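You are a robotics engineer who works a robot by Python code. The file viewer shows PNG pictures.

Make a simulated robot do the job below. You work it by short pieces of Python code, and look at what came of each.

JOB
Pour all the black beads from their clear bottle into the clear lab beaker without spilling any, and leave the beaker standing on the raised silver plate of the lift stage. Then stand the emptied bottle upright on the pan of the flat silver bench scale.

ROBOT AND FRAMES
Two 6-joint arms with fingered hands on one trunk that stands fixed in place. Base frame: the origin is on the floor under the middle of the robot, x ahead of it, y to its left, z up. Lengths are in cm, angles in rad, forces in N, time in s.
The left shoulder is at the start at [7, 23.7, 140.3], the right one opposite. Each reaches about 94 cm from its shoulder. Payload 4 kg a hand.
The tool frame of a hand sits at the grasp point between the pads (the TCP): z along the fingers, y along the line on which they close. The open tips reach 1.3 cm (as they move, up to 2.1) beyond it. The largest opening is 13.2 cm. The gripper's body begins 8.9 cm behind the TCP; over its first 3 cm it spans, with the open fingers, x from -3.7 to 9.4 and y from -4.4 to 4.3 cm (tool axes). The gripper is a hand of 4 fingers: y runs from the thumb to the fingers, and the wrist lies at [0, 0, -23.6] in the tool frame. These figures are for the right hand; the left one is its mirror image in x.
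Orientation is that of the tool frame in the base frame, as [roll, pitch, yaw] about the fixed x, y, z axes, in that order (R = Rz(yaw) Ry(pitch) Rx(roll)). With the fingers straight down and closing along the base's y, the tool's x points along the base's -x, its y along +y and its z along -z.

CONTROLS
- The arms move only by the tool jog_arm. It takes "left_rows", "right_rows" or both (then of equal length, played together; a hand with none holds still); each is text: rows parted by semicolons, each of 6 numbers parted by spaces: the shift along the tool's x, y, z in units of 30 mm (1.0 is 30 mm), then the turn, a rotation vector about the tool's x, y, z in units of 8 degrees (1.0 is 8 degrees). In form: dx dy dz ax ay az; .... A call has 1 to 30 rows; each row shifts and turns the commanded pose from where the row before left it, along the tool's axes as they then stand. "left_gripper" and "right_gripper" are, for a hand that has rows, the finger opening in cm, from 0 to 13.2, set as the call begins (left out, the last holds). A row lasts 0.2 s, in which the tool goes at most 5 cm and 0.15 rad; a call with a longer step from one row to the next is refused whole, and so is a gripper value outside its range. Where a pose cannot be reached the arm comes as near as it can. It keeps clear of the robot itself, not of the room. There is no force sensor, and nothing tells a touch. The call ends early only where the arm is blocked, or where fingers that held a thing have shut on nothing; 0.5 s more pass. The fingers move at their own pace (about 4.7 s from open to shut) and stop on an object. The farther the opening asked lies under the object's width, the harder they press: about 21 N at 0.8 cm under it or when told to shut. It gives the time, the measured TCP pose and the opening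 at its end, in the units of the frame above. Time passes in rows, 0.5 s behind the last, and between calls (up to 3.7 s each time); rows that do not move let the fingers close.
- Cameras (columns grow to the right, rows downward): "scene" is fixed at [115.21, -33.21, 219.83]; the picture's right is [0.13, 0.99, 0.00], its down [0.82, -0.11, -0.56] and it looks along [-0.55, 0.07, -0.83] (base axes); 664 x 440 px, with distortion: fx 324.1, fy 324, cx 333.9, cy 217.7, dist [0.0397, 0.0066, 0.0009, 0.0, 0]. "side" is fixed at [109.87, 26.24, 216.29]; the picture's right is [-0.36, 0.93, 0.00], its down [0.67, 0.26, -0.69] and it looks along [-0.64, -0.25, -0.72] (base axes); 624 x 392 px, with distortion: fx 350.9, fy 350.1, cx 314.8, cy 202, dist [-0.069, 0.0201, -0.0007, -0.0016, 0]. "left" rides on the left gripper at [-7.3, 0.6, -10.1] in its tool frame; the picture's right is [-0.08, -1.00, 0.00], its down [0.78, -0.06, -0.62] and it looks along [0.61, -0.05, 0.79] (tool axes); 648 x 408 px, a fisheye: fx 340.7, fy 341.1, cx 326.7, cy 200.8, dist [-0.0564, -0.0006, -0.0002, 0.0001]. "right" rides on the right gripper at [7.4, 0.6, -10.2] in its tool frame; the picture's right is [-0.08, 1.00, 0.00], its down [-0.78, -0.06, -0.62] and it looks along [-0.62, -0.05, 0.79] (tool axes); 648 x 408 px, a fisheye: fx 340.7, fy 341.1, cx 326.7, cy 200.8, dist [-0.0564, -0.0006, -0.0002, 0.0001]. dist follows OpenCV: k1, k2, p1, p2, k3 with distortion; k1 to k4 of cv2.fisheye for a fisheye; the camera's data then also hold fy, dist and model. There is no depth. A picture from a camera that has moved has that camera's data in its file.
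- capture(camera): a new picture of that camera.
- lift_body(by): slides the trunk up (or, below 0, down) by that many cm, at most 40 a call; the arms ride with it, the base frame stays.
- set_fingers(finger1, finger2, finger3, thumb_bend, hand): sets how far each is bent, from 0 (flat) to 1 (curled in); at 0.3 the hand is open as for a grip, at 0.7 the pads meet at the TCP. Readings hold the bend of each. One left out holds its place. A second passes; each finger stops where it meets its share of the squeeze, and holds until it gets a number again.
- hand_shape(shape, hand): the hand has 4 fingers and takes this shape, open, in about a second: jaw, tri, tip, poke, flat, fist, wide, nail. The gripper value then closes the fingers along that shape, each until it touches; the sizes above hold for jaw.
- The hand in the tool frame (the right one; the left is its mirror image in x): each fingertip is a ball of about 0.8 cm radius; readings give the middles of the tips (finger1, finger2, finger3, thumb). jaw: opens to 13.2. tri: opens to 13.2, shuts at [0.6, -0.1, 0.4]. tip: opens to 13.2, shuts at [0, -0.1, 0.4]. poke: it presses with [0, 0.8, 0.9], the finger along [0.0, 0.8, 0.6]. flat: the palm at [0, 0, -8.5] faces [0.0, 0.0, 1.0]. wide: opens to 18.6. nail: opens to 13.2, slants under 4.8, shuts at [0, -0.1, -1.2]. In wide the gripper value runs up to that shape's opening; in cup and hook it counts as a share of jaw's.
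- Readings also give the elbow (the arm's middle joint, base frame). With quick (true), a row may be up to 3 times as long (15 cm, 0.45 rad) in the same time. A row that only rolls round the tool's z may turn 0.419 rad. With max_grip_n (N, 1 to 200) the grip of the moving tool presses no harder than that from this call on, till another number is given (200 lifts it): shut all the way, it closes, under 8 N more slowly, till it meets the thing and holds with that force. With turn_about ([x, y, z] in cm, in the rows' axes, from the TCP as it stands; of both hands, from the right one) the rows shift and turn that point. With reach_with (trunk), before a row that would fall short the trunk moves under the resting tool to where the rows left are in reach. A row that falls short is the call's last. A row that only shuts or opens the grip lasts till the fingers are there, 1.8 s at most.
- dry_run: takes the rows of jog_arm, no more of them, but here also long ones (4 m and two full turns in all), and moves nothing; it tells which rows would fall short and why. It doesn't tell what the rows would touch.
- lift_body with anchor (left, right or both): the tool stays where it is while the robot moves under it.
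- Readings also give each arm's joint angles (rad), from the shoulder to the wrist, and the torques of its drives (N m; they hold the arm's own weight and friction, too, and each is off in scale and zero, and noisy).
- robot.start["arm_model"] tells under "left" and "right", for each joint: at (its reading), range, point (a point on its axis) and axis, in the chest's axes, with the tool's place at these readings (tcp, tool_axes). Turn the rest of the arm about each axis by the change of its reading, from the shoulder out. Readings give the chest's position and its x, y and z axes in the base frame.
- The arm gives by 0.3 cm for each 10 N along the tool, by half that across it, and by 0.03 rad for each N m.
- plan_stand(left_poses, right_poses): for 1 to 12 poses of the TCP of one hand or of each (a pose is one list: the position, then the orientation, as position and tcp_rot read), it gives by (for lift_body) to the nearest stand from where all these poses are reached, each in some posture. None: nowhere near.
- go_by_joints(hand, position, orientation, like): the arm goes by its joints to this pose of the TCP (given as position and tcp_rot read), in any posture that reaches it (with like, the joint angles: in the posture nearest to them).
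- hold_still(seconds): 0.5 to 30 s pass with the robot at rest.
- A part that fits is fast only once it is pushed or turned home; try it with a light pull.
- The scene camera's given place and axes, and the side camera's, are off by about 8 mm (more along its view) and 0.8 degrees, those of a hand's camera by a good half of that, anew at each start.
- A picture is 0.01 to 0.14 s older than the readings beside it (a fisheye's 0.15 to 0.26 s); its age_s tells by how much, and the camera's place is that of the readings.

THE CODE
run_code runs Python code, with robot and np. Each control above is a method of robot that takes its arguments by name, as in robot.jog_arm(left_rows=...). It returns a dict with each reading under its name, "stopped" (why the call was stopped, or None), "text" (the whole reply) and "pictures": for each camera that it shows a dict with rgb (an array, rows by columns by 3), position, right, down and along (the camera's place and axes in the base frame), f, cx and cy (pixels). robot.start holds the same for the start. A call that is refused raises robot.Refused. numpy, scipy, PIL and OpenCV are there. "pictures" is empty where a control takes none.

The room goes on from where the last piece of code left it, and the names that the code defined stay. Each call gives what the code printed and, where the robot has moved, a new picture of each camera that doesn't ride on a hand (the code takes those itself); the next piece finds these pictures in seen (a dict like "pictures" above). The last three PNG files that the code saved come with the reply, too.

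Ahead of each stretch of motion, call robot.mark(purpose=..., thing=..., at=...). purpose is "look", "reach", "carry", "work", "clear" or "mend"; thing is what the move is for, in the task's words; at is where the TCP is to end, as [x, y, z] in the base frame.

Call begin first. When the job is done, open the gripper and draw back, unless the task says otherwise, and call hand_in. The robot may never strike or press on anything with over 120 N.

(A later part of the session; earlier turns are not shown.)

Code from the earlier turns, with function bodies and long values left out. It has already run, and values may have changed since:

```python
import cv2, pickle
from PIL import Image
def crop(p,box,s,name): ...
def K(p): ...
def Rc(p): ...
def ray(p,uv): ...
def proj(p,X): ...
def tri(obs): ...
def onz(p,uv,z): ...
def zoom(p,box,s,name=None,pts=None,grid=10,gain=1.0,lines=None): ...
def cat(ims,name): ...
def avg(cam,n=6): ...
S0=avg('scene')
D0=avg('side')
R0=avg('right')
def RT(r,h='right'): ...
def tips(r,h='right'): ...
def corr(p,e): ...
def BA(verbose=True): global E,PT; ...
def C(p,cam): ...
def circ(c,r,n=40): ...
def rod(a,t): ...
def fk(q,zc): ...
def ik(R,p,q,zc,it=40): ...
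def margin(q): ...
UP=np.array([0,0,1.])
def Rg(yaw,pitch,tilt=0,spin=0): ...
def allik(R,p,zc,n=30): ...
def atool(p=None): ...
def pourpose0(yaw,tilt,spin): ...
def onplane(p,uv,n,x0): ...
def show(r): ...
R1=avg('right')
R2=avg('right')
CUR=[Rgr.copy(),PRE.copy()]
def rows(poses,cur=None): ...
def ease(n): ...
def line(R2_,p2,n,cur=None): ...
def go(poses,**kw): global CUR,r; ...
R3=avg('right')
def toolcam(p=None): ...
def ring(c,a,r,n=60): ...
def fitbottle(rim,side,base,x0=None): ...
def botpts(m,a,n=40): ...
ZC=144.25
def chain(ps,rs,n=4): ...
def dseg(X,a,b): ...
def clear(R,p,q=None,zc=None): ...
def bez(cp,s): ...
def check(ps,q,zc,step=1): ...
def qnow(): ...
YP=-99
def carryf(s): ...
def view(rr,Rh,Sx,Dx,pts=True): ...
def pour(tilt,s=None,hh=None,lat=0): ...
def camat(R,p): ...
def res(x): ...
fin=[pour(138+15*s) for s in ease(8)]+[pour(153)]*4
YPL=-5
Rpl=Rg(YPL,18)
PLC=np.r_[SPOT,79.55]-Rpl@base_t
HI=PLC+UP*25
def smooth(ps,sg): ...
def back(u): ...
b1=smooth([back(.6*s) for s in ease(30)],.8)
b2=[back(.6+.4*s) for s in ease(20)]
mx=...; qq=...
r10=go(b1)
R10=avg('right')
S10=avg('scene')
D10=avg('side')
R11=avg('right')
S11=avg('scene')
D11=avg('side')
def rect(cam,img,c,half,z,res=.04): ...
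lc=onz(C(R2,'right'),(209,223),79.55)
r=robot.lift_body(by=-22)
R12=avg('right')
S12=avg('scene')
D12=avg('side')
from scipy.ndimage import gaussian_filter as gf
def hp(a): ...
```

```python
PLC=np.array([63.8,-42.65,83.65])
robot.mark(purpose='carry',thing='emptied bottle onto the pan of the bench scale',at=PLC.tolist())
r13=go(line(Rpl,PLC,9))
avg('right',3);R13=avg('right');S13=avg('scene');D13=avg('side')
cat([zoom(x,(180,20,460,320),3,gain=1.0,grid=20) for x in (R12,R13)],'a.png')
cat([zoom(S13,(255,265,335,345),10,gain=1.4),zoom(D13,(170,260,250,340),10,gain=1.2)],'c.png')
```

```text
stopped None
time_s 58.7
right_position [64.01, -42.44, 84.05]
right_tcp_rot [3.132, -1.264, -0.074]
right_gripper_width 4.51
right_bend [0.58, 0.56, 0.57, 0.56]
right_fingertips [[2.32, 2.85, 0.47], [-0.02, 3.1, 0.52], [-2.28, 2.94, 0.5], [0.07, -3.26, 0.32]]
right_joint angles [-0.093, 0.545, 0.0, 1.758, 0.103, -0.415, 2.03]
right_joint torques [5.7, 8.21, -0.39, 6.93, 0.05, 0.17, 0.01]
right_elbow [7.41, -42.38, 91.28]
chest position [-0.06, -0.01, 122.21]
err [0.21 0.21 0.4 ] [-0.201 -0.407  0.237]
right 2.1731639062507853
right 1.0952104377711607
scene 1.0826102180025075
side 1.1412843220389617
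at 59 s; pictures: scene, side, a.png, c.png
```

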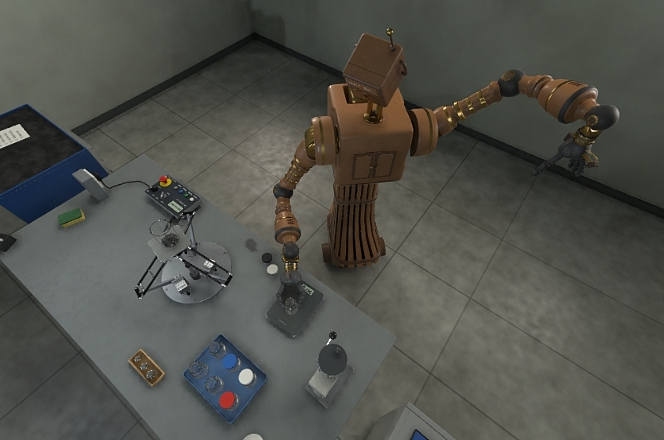

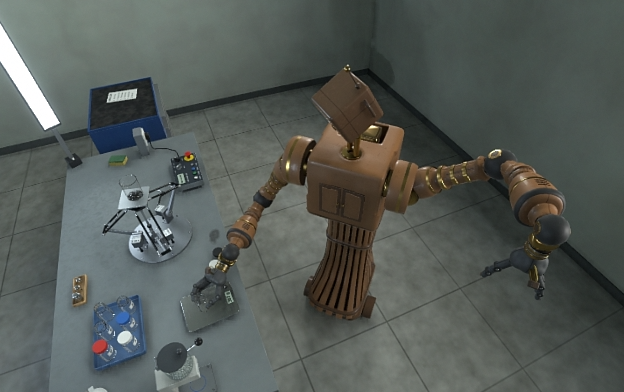

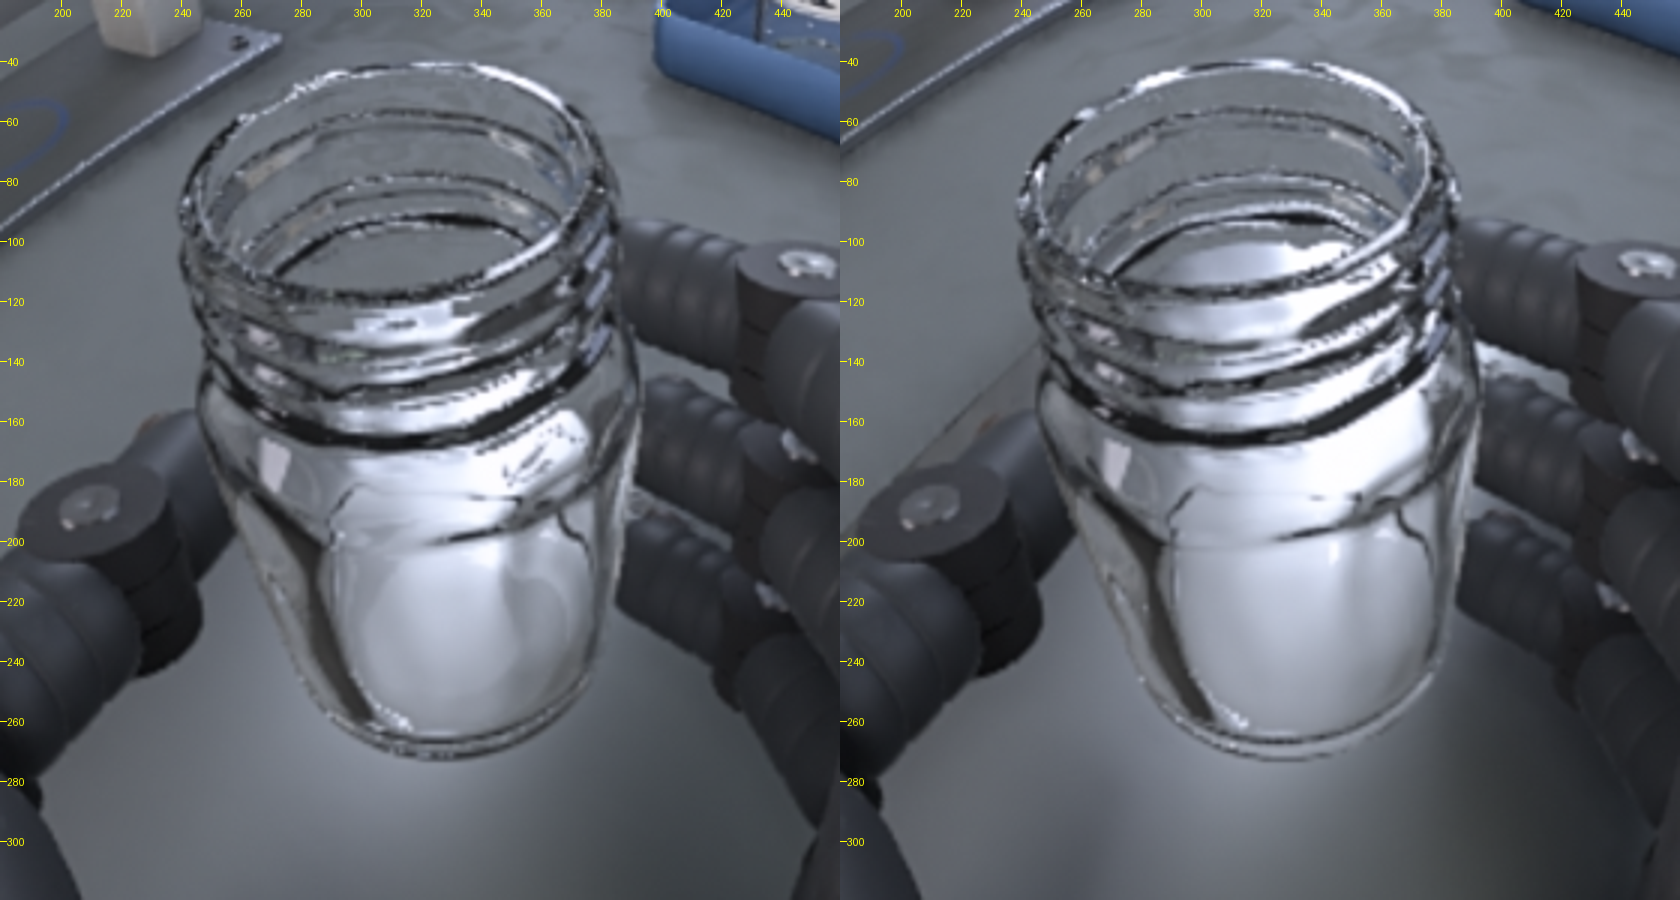

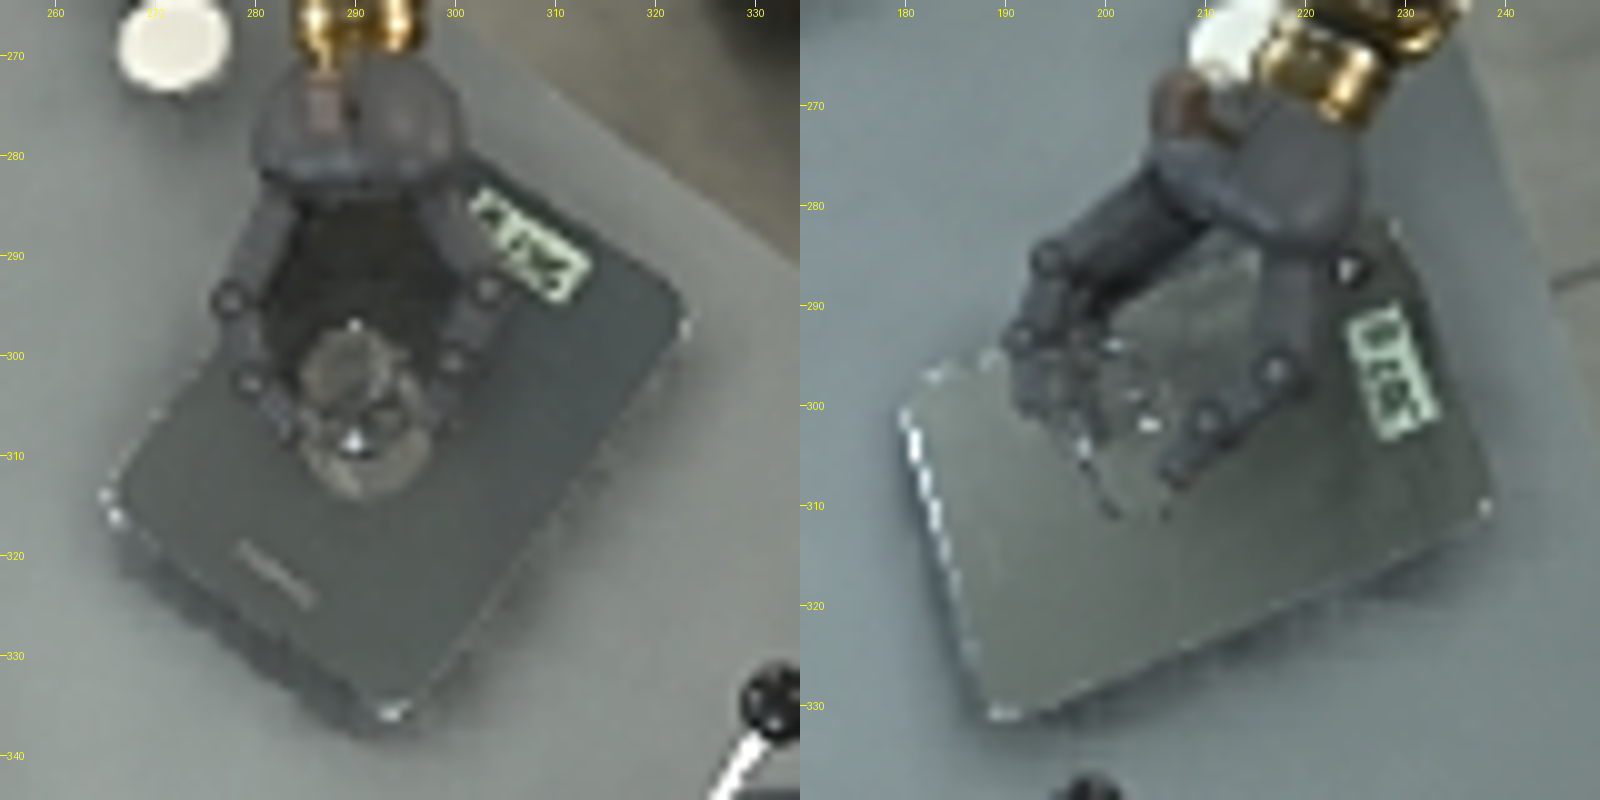

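```python
hv=np.array([np.cos(np.radians(YPL)),np.sin(np.radians(YPL)),0])
END=PLC-hv*11+UP*12
ps=[(Rpl,PLC)]*5+[(Rpl,bez([PLC,PLC-hv*8+UP*3.5,END],s)) for s in ease(12)]
q=check(ps,qnow(),122.25,4)
d_=robot.dry_run(right_rows=rows(ps))['text'];print(d_);assert 'every row is in reach' in d_
robot.mark(purpose='clear',thing='emptied bottle on the bench scale',at=END.tolist())
r14=go(ps,right_gripper=11)
avg('right',3);R14=avg('right');S14=avg('scene');D14=avg('side')
zoom(R14,(0,0,648,408),3,'a.png',grid=20,gain=1.1)
cat([zoom(S14,(125,170,345,350),4,gain=1.4,grid=20),zoom(D14,(85,150,255,340),4,gain=1.2,grid=20)],'c.png')
def diff(a,b):
    a=a['rgb'].astype(float);b=b['rgb'].astype(float);g=np.median(a/np.maximum(b,1));return Image.fromarray(np.clip(128+4*(b*g-a),0,255).astype(np.uint8)).crop((0,120,400,392)).resize((900,612))
cat([diff(S0,S14),diff(D0,D14)],'b.png')
```

```text
0 [ 63.8 -42.6  83.6] [-0.1   0.55  1.76  0.1  -0.42  2.04] dq 0.01  {'thumb': 42.4, 'fing': 36.0, 'palm': 35.8, 'cam': 38.5, 'bot': 41.5, 'fore': 34.7, 'stage': 16.5}
4 [ 63.8 -42.6  83.6] [-0.1   0.55  1.76  0.1  -0.42  2.04] dq 0.00  {'thumb': 42.4, 'fing': 36.0, 'palm': 35.8, 'cam': 38.5, 'bot': 41.5, 'fore': 34.7, 'stage': 16.5}
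8 [ 60.  -42.3  85.8] [-0.23  0.66  1.91 -0.02 -0.46  2.27] dq 0.10  {'thumb': 41.8, 'fing': 35.0, 'palm': 35.7, 'cam': 37.8, 'bot': 40.2, 'fore': 35.0, 'stage': 15.7}
12 [ 54.7 -41.9  91.6] [-0.45  1.02  2.17 -0.28 -0.62  2.85] dq 0.17  {'thumb': 41.5, 'fing': 34.1, 'palm': 35.7, 'cam': 37.3, 'bot': 38.7, 'fore': 34.1, 'stage': 16.2}
16 [ 52.8 -41.7  95.6] [-0.72  1.63  2.3  -0.55 -0.89  3.64] dq 0.02 FAIL {'thumb': 41.5, 'fing': 34.0, 'palm': 35.7, 'cam': 37.3, 'bot': 38.4, 'fore': 30.6, 'stage': 16.8}
right hand would fall short: row 15, 16 (row 15: joint 6 at its end (1 is at the shoulder); short by 1.6 cm and 0.0 rad; the last pose is in reach with the trunk moved by 5.0 cm; with reach_with the robot looks for a place from which the rows are in reach)
right fingertips at the last pose, as now bent (base frame): [[53.9, -44.5, 97.8], [53.2, -44.7, 95.6], [52.5, -44.5, 93.4], [53.5, -38.3, 95.7]]
Traceback (most recent call last):
  File "code33", line 6, in <module>
    d_=robot.dry_run(right_rows=rows(ps))['text'];print(d_);assert 'every row is in reach' in d_
                                                                   ^^^^^^^^^^^^^^^^^^^^^^^^^^^^^
AssertionError
at 59 s; pictures: scene, side
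```

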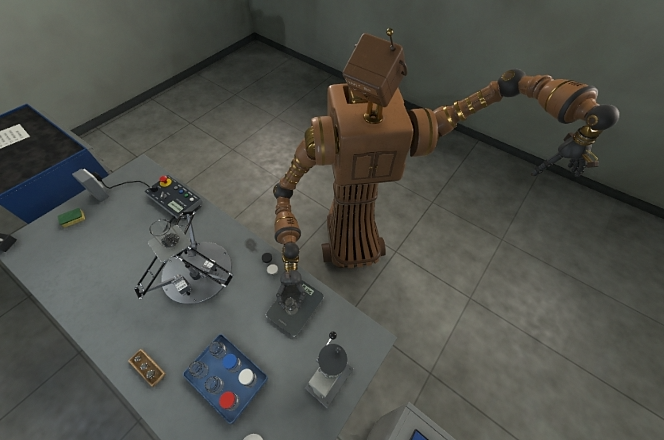

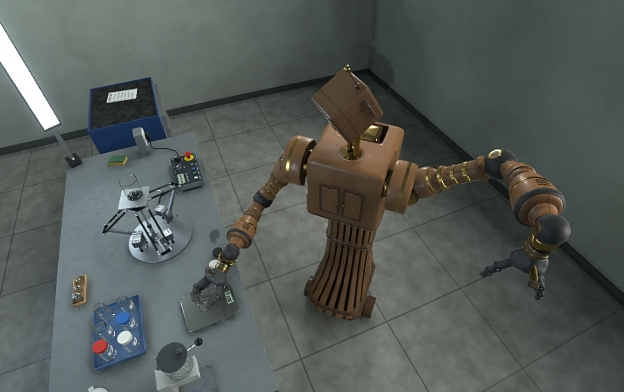

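```python
END=PLC-hv*10.5+UP*13+np.array([0,6.,0])
ps=[(Rpl,PLC)]*5+[(Rpl,bez([PLC,PLC-hv*6+UP*2.5,PLC-hv*9.5+UP*7,END],s)) for s in ease(13)]
q=check(ps,qnow(),122.25,3)
d_=robot.dry_run(right_rows=rows(ps))['text'];print(d_);assert 'every row is in reach' in d_
robot.mark(purpose='clear',thing='emptied bottle on the bench scale',at=END.tolist())
r14=go(ps,right_gripper=11)
avg('right',3);R14=avg('right');S14=avg('scene');D14=avg('side')
zoom(R14,(0,0,648,408),3,'a.png',grid=20,gain=1.1)
cat([zoom(S14,(125,170,345,350),4,gain=1.4,grid=20),zoom(D14,(85,150,255,340),4,gain=1.2,grid=20)],'c.png')
def diff(a,b):
    a=a['rgb'].astype(float);b=b['rgb'].astype(float);g=np.median(a/np.maximum(b,1));return Image.fromarray(np.clip(128+4*(b*g-a),0,255).astype(np.uint8)).crop((0,120,400,392)).resize((900,612))
cat([diff(S0,S14),diff(D0,D14)],'b.png')
```

```text
0 [ 63.8 -42.6  83.6] [-0.1   0.55  1.76  0.1  -0.42  2.04] dq 0.01  {'thumb': 42.4, 'fing': 36.0, 'palm': 35.8, 'cam': 38.5, 'bot': 41.5, 'fore': 34.7, 'stage': 16.5}
3 [ 63.8 -42.6  83.6] [-0.1   0.55  1.76  0.1  -0.42  2.04] dq 0.00  {'thumb': 42.4, 'fing': 36.0, 'palm': 35.8, 'cam': 38.5, 'bot': 41.5, 'fore': 34.7, 'stage': 16.5}
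6 [ 62.7 -42.6  84.2] [-0.13  0.58  1.8   0.07 -0.43  2.1 ] dq 0.05  {'thumb': 42.2, 'fing': 35.7, 'palm': 35.7, 'cam': 38.3, 'bot': 41.1, 'fore': 34.8, 'stage': 16.2}
9 [ 58.7 -42.   86.8] [-0.27  0.7   1.97 -0.07 -0.49  2.36] dq 0.10  {'thumb': 41.9, 'fing': 34.9, 'palm': 35.9, 'cam': 37.8, 'bot': 39.9, 'fore': 35.2, 'stage': 15.8}
12 [ 55.1 -40.1  91.2] [-0.4   0.88  2.18 -0.19 -0.63  2.64] dq 0.07  {'thumb': 43.3, 'fing': 36.0, 'palm': 37.5, 'cam': 39.1, 'bot': 40.5, 'fore': 36.1, 'stage': 17.9}
15 [ 53.6 -36.8  95.5] [-0.39  0.91  2.34 -0.16 -0.8   2.62] dq 0.05  {'thumb': 46.4, 'fing': 38.9, 'palm': 40.6, 'cam': 42.2, 'bot': 43.3, 'fore': 38.2, 'stage': 21.6}
17 [ 53.3 -35.7  96.6] [-0.37  0.87  2.38 -0.12 -0.84  2.55] dq 0.02  {'thumb': 47.5, 'fing': 40.0, 'palm': 41.7, 'cam': 43.3, 'bot': 44.3, 'fore': 39.1, 'stage': 22.8}
every row is in reach
right fingertips at the last pose, as now bent (base frame): [[54.4, -38.5, 98.7], [53.6, -38.8, 96.6], [52.9, -38.6, 94.4], [54.0, -32.4, 96.6]]
stopped None
time_s 64.2
right_position [53.45, -35.86, 96.75]
right_tcp_rot [3.14, -1.261, -0.084]
right_gripper_width 11.08
right_bend [0.36, 0.37, 0.37, 0.37]
right_fingertips [[2.3, 6.28, 0.49], [-0.02, 6.34, 0.6], [-2.32, 6.16, 0.57], [-0.05, -6.47, 0.42]]
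right_joint angles [-0.367, 0.88, 0.0, 2.377, -0.126, -0.838, 2.564]
right_joint torques [3.04, 10.12, -0.08, 6.47, -0.44, 0.65, 0.04]
right_elbow [1.63, -51.35, 99.91]
chest position [0.02, 0.05, 122.19]
err [ 0.11  -0.125  0.1  ] [-0.049 -0.247  0.1  ]
right 1.7202151973803501
right 1.1058888720019706
scene 1.0814146349277156
side 1.144589650796989
at 64 s; pictures: scene, side, a.png, c.png, b.png
```

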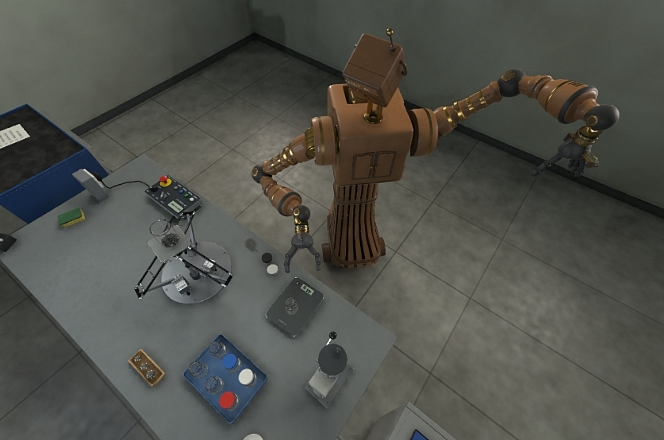

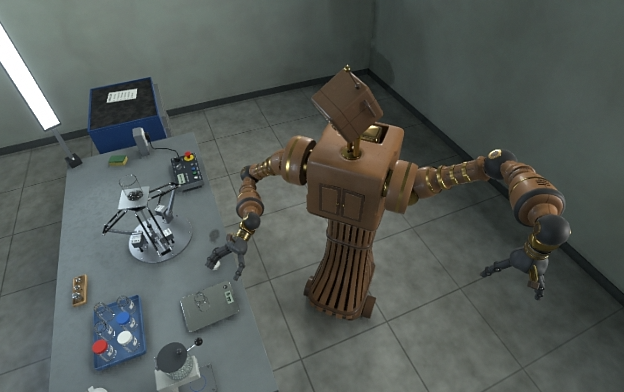

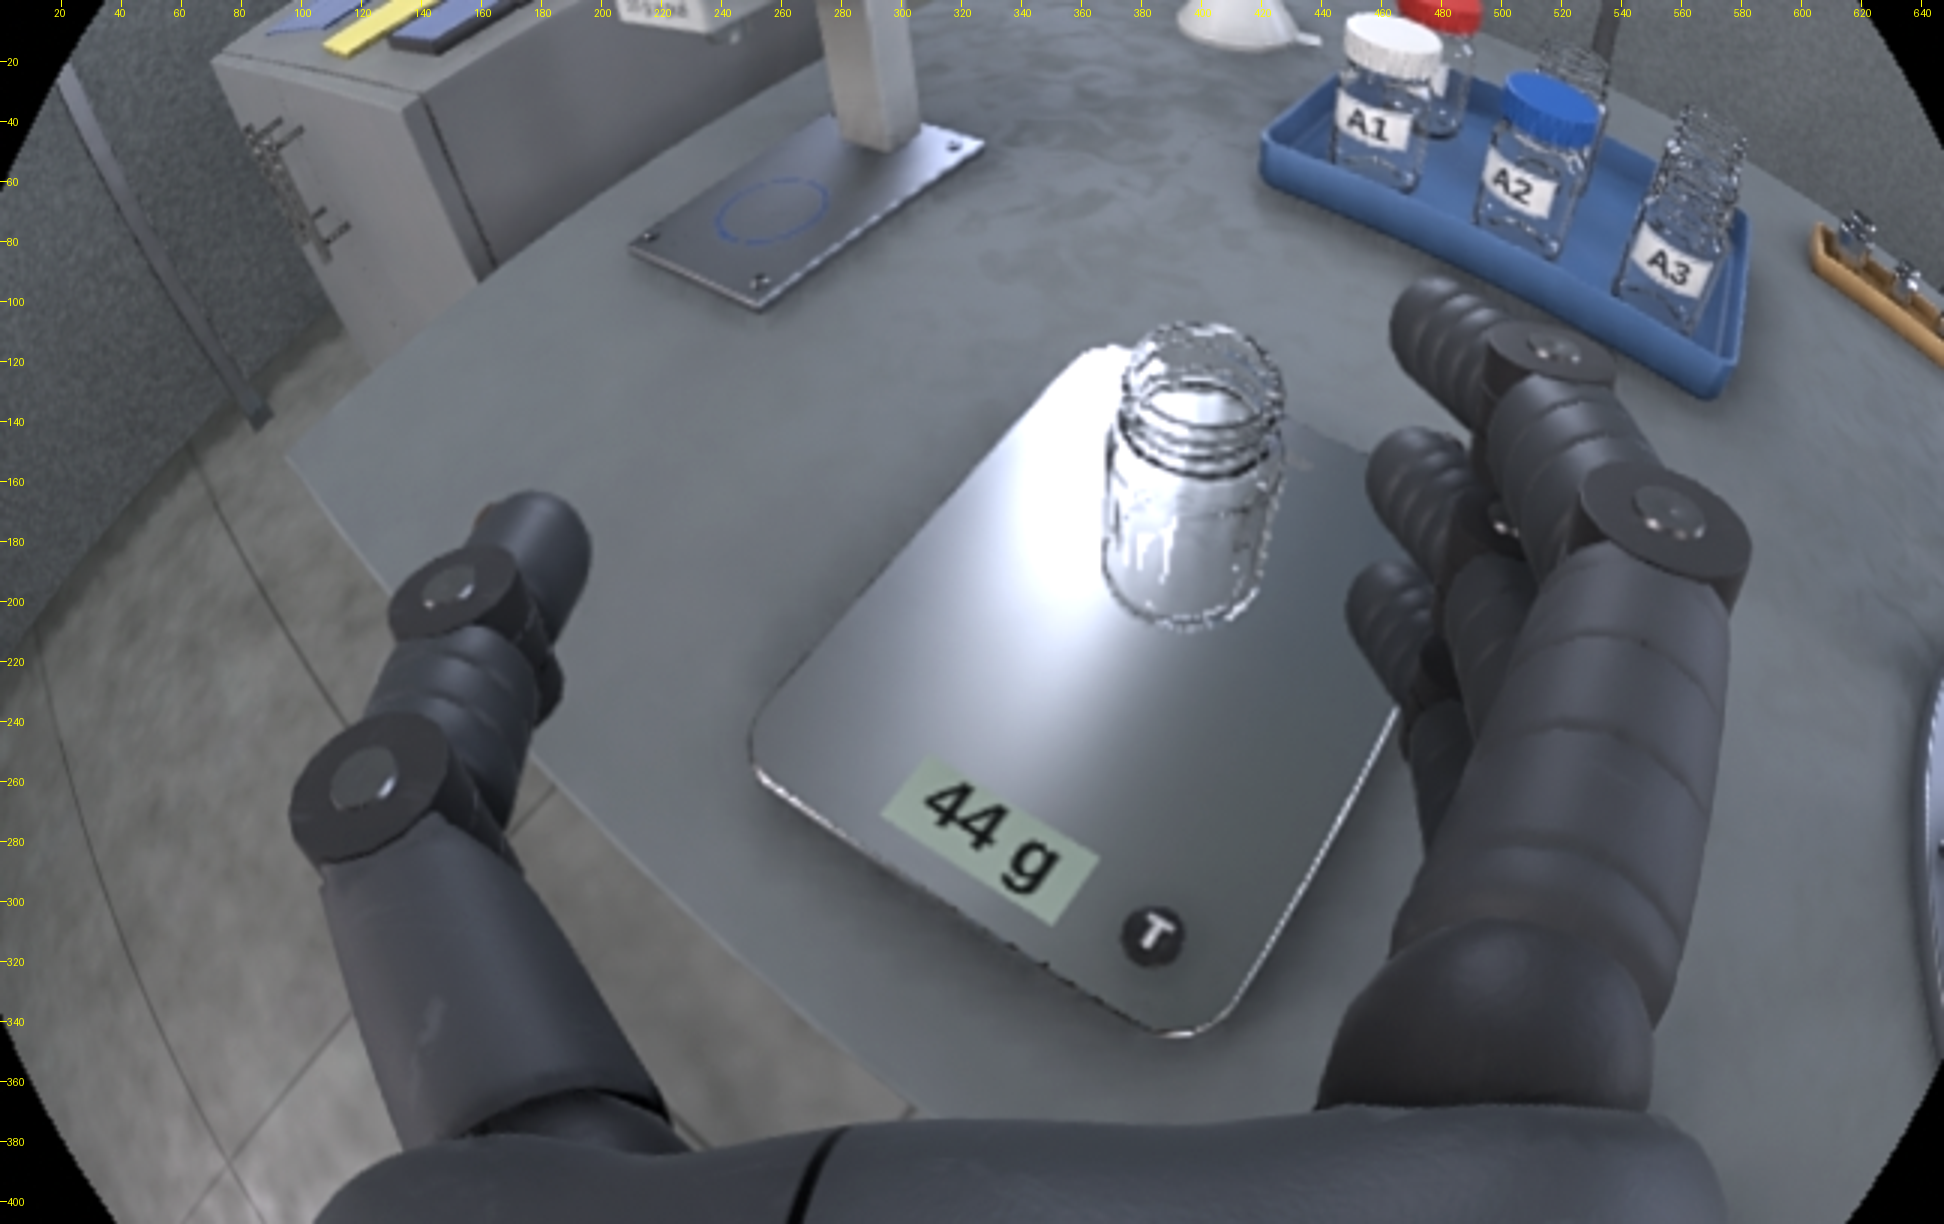

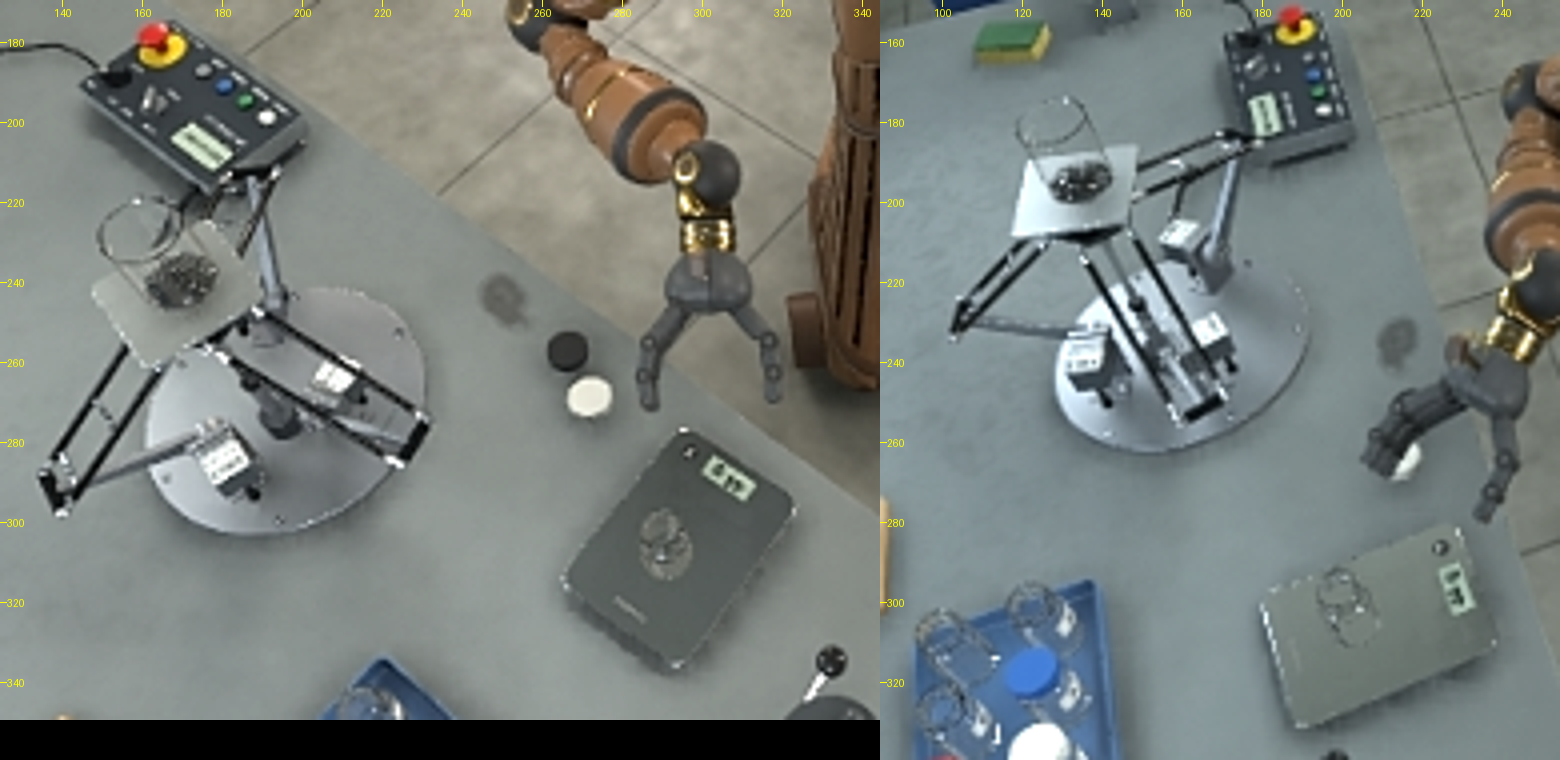

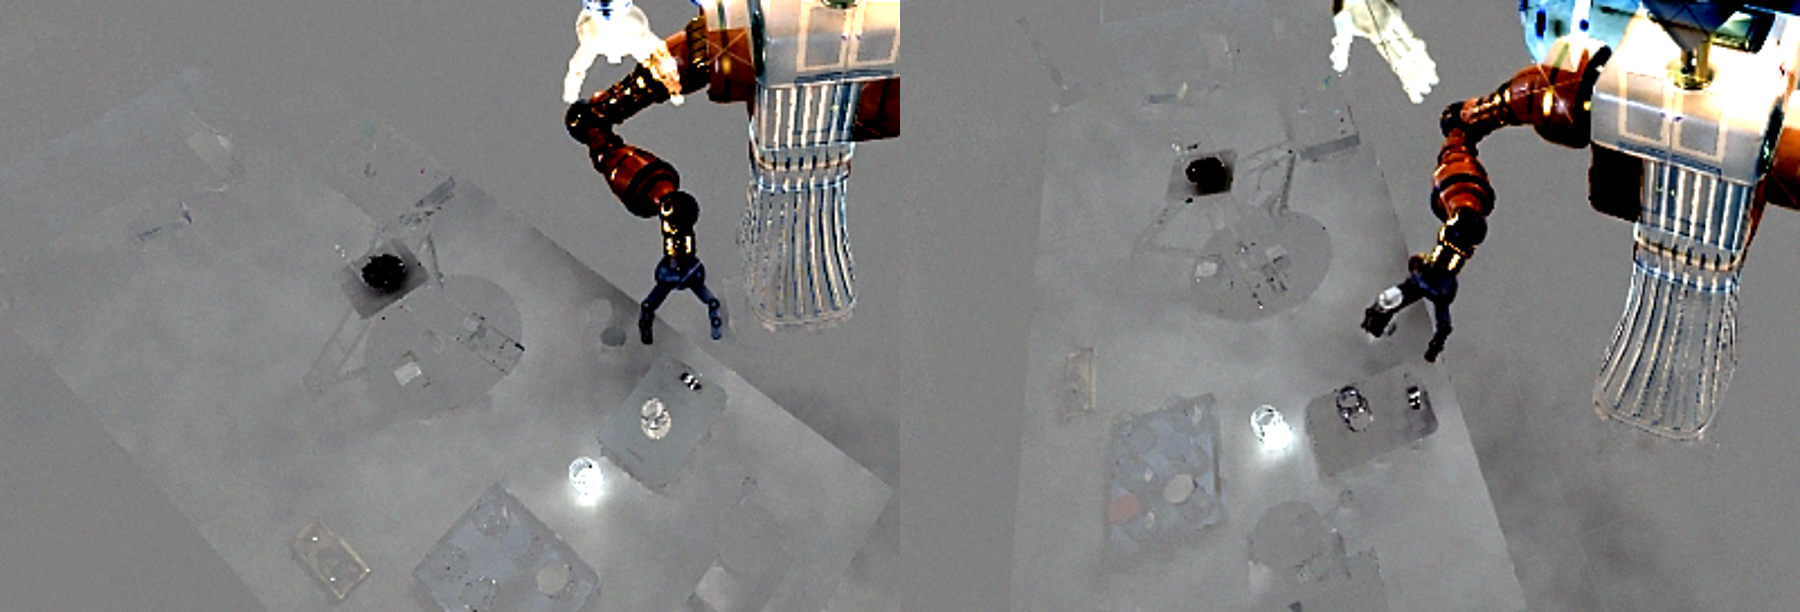

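Request:
hand_in()

```text
Handed in.
```

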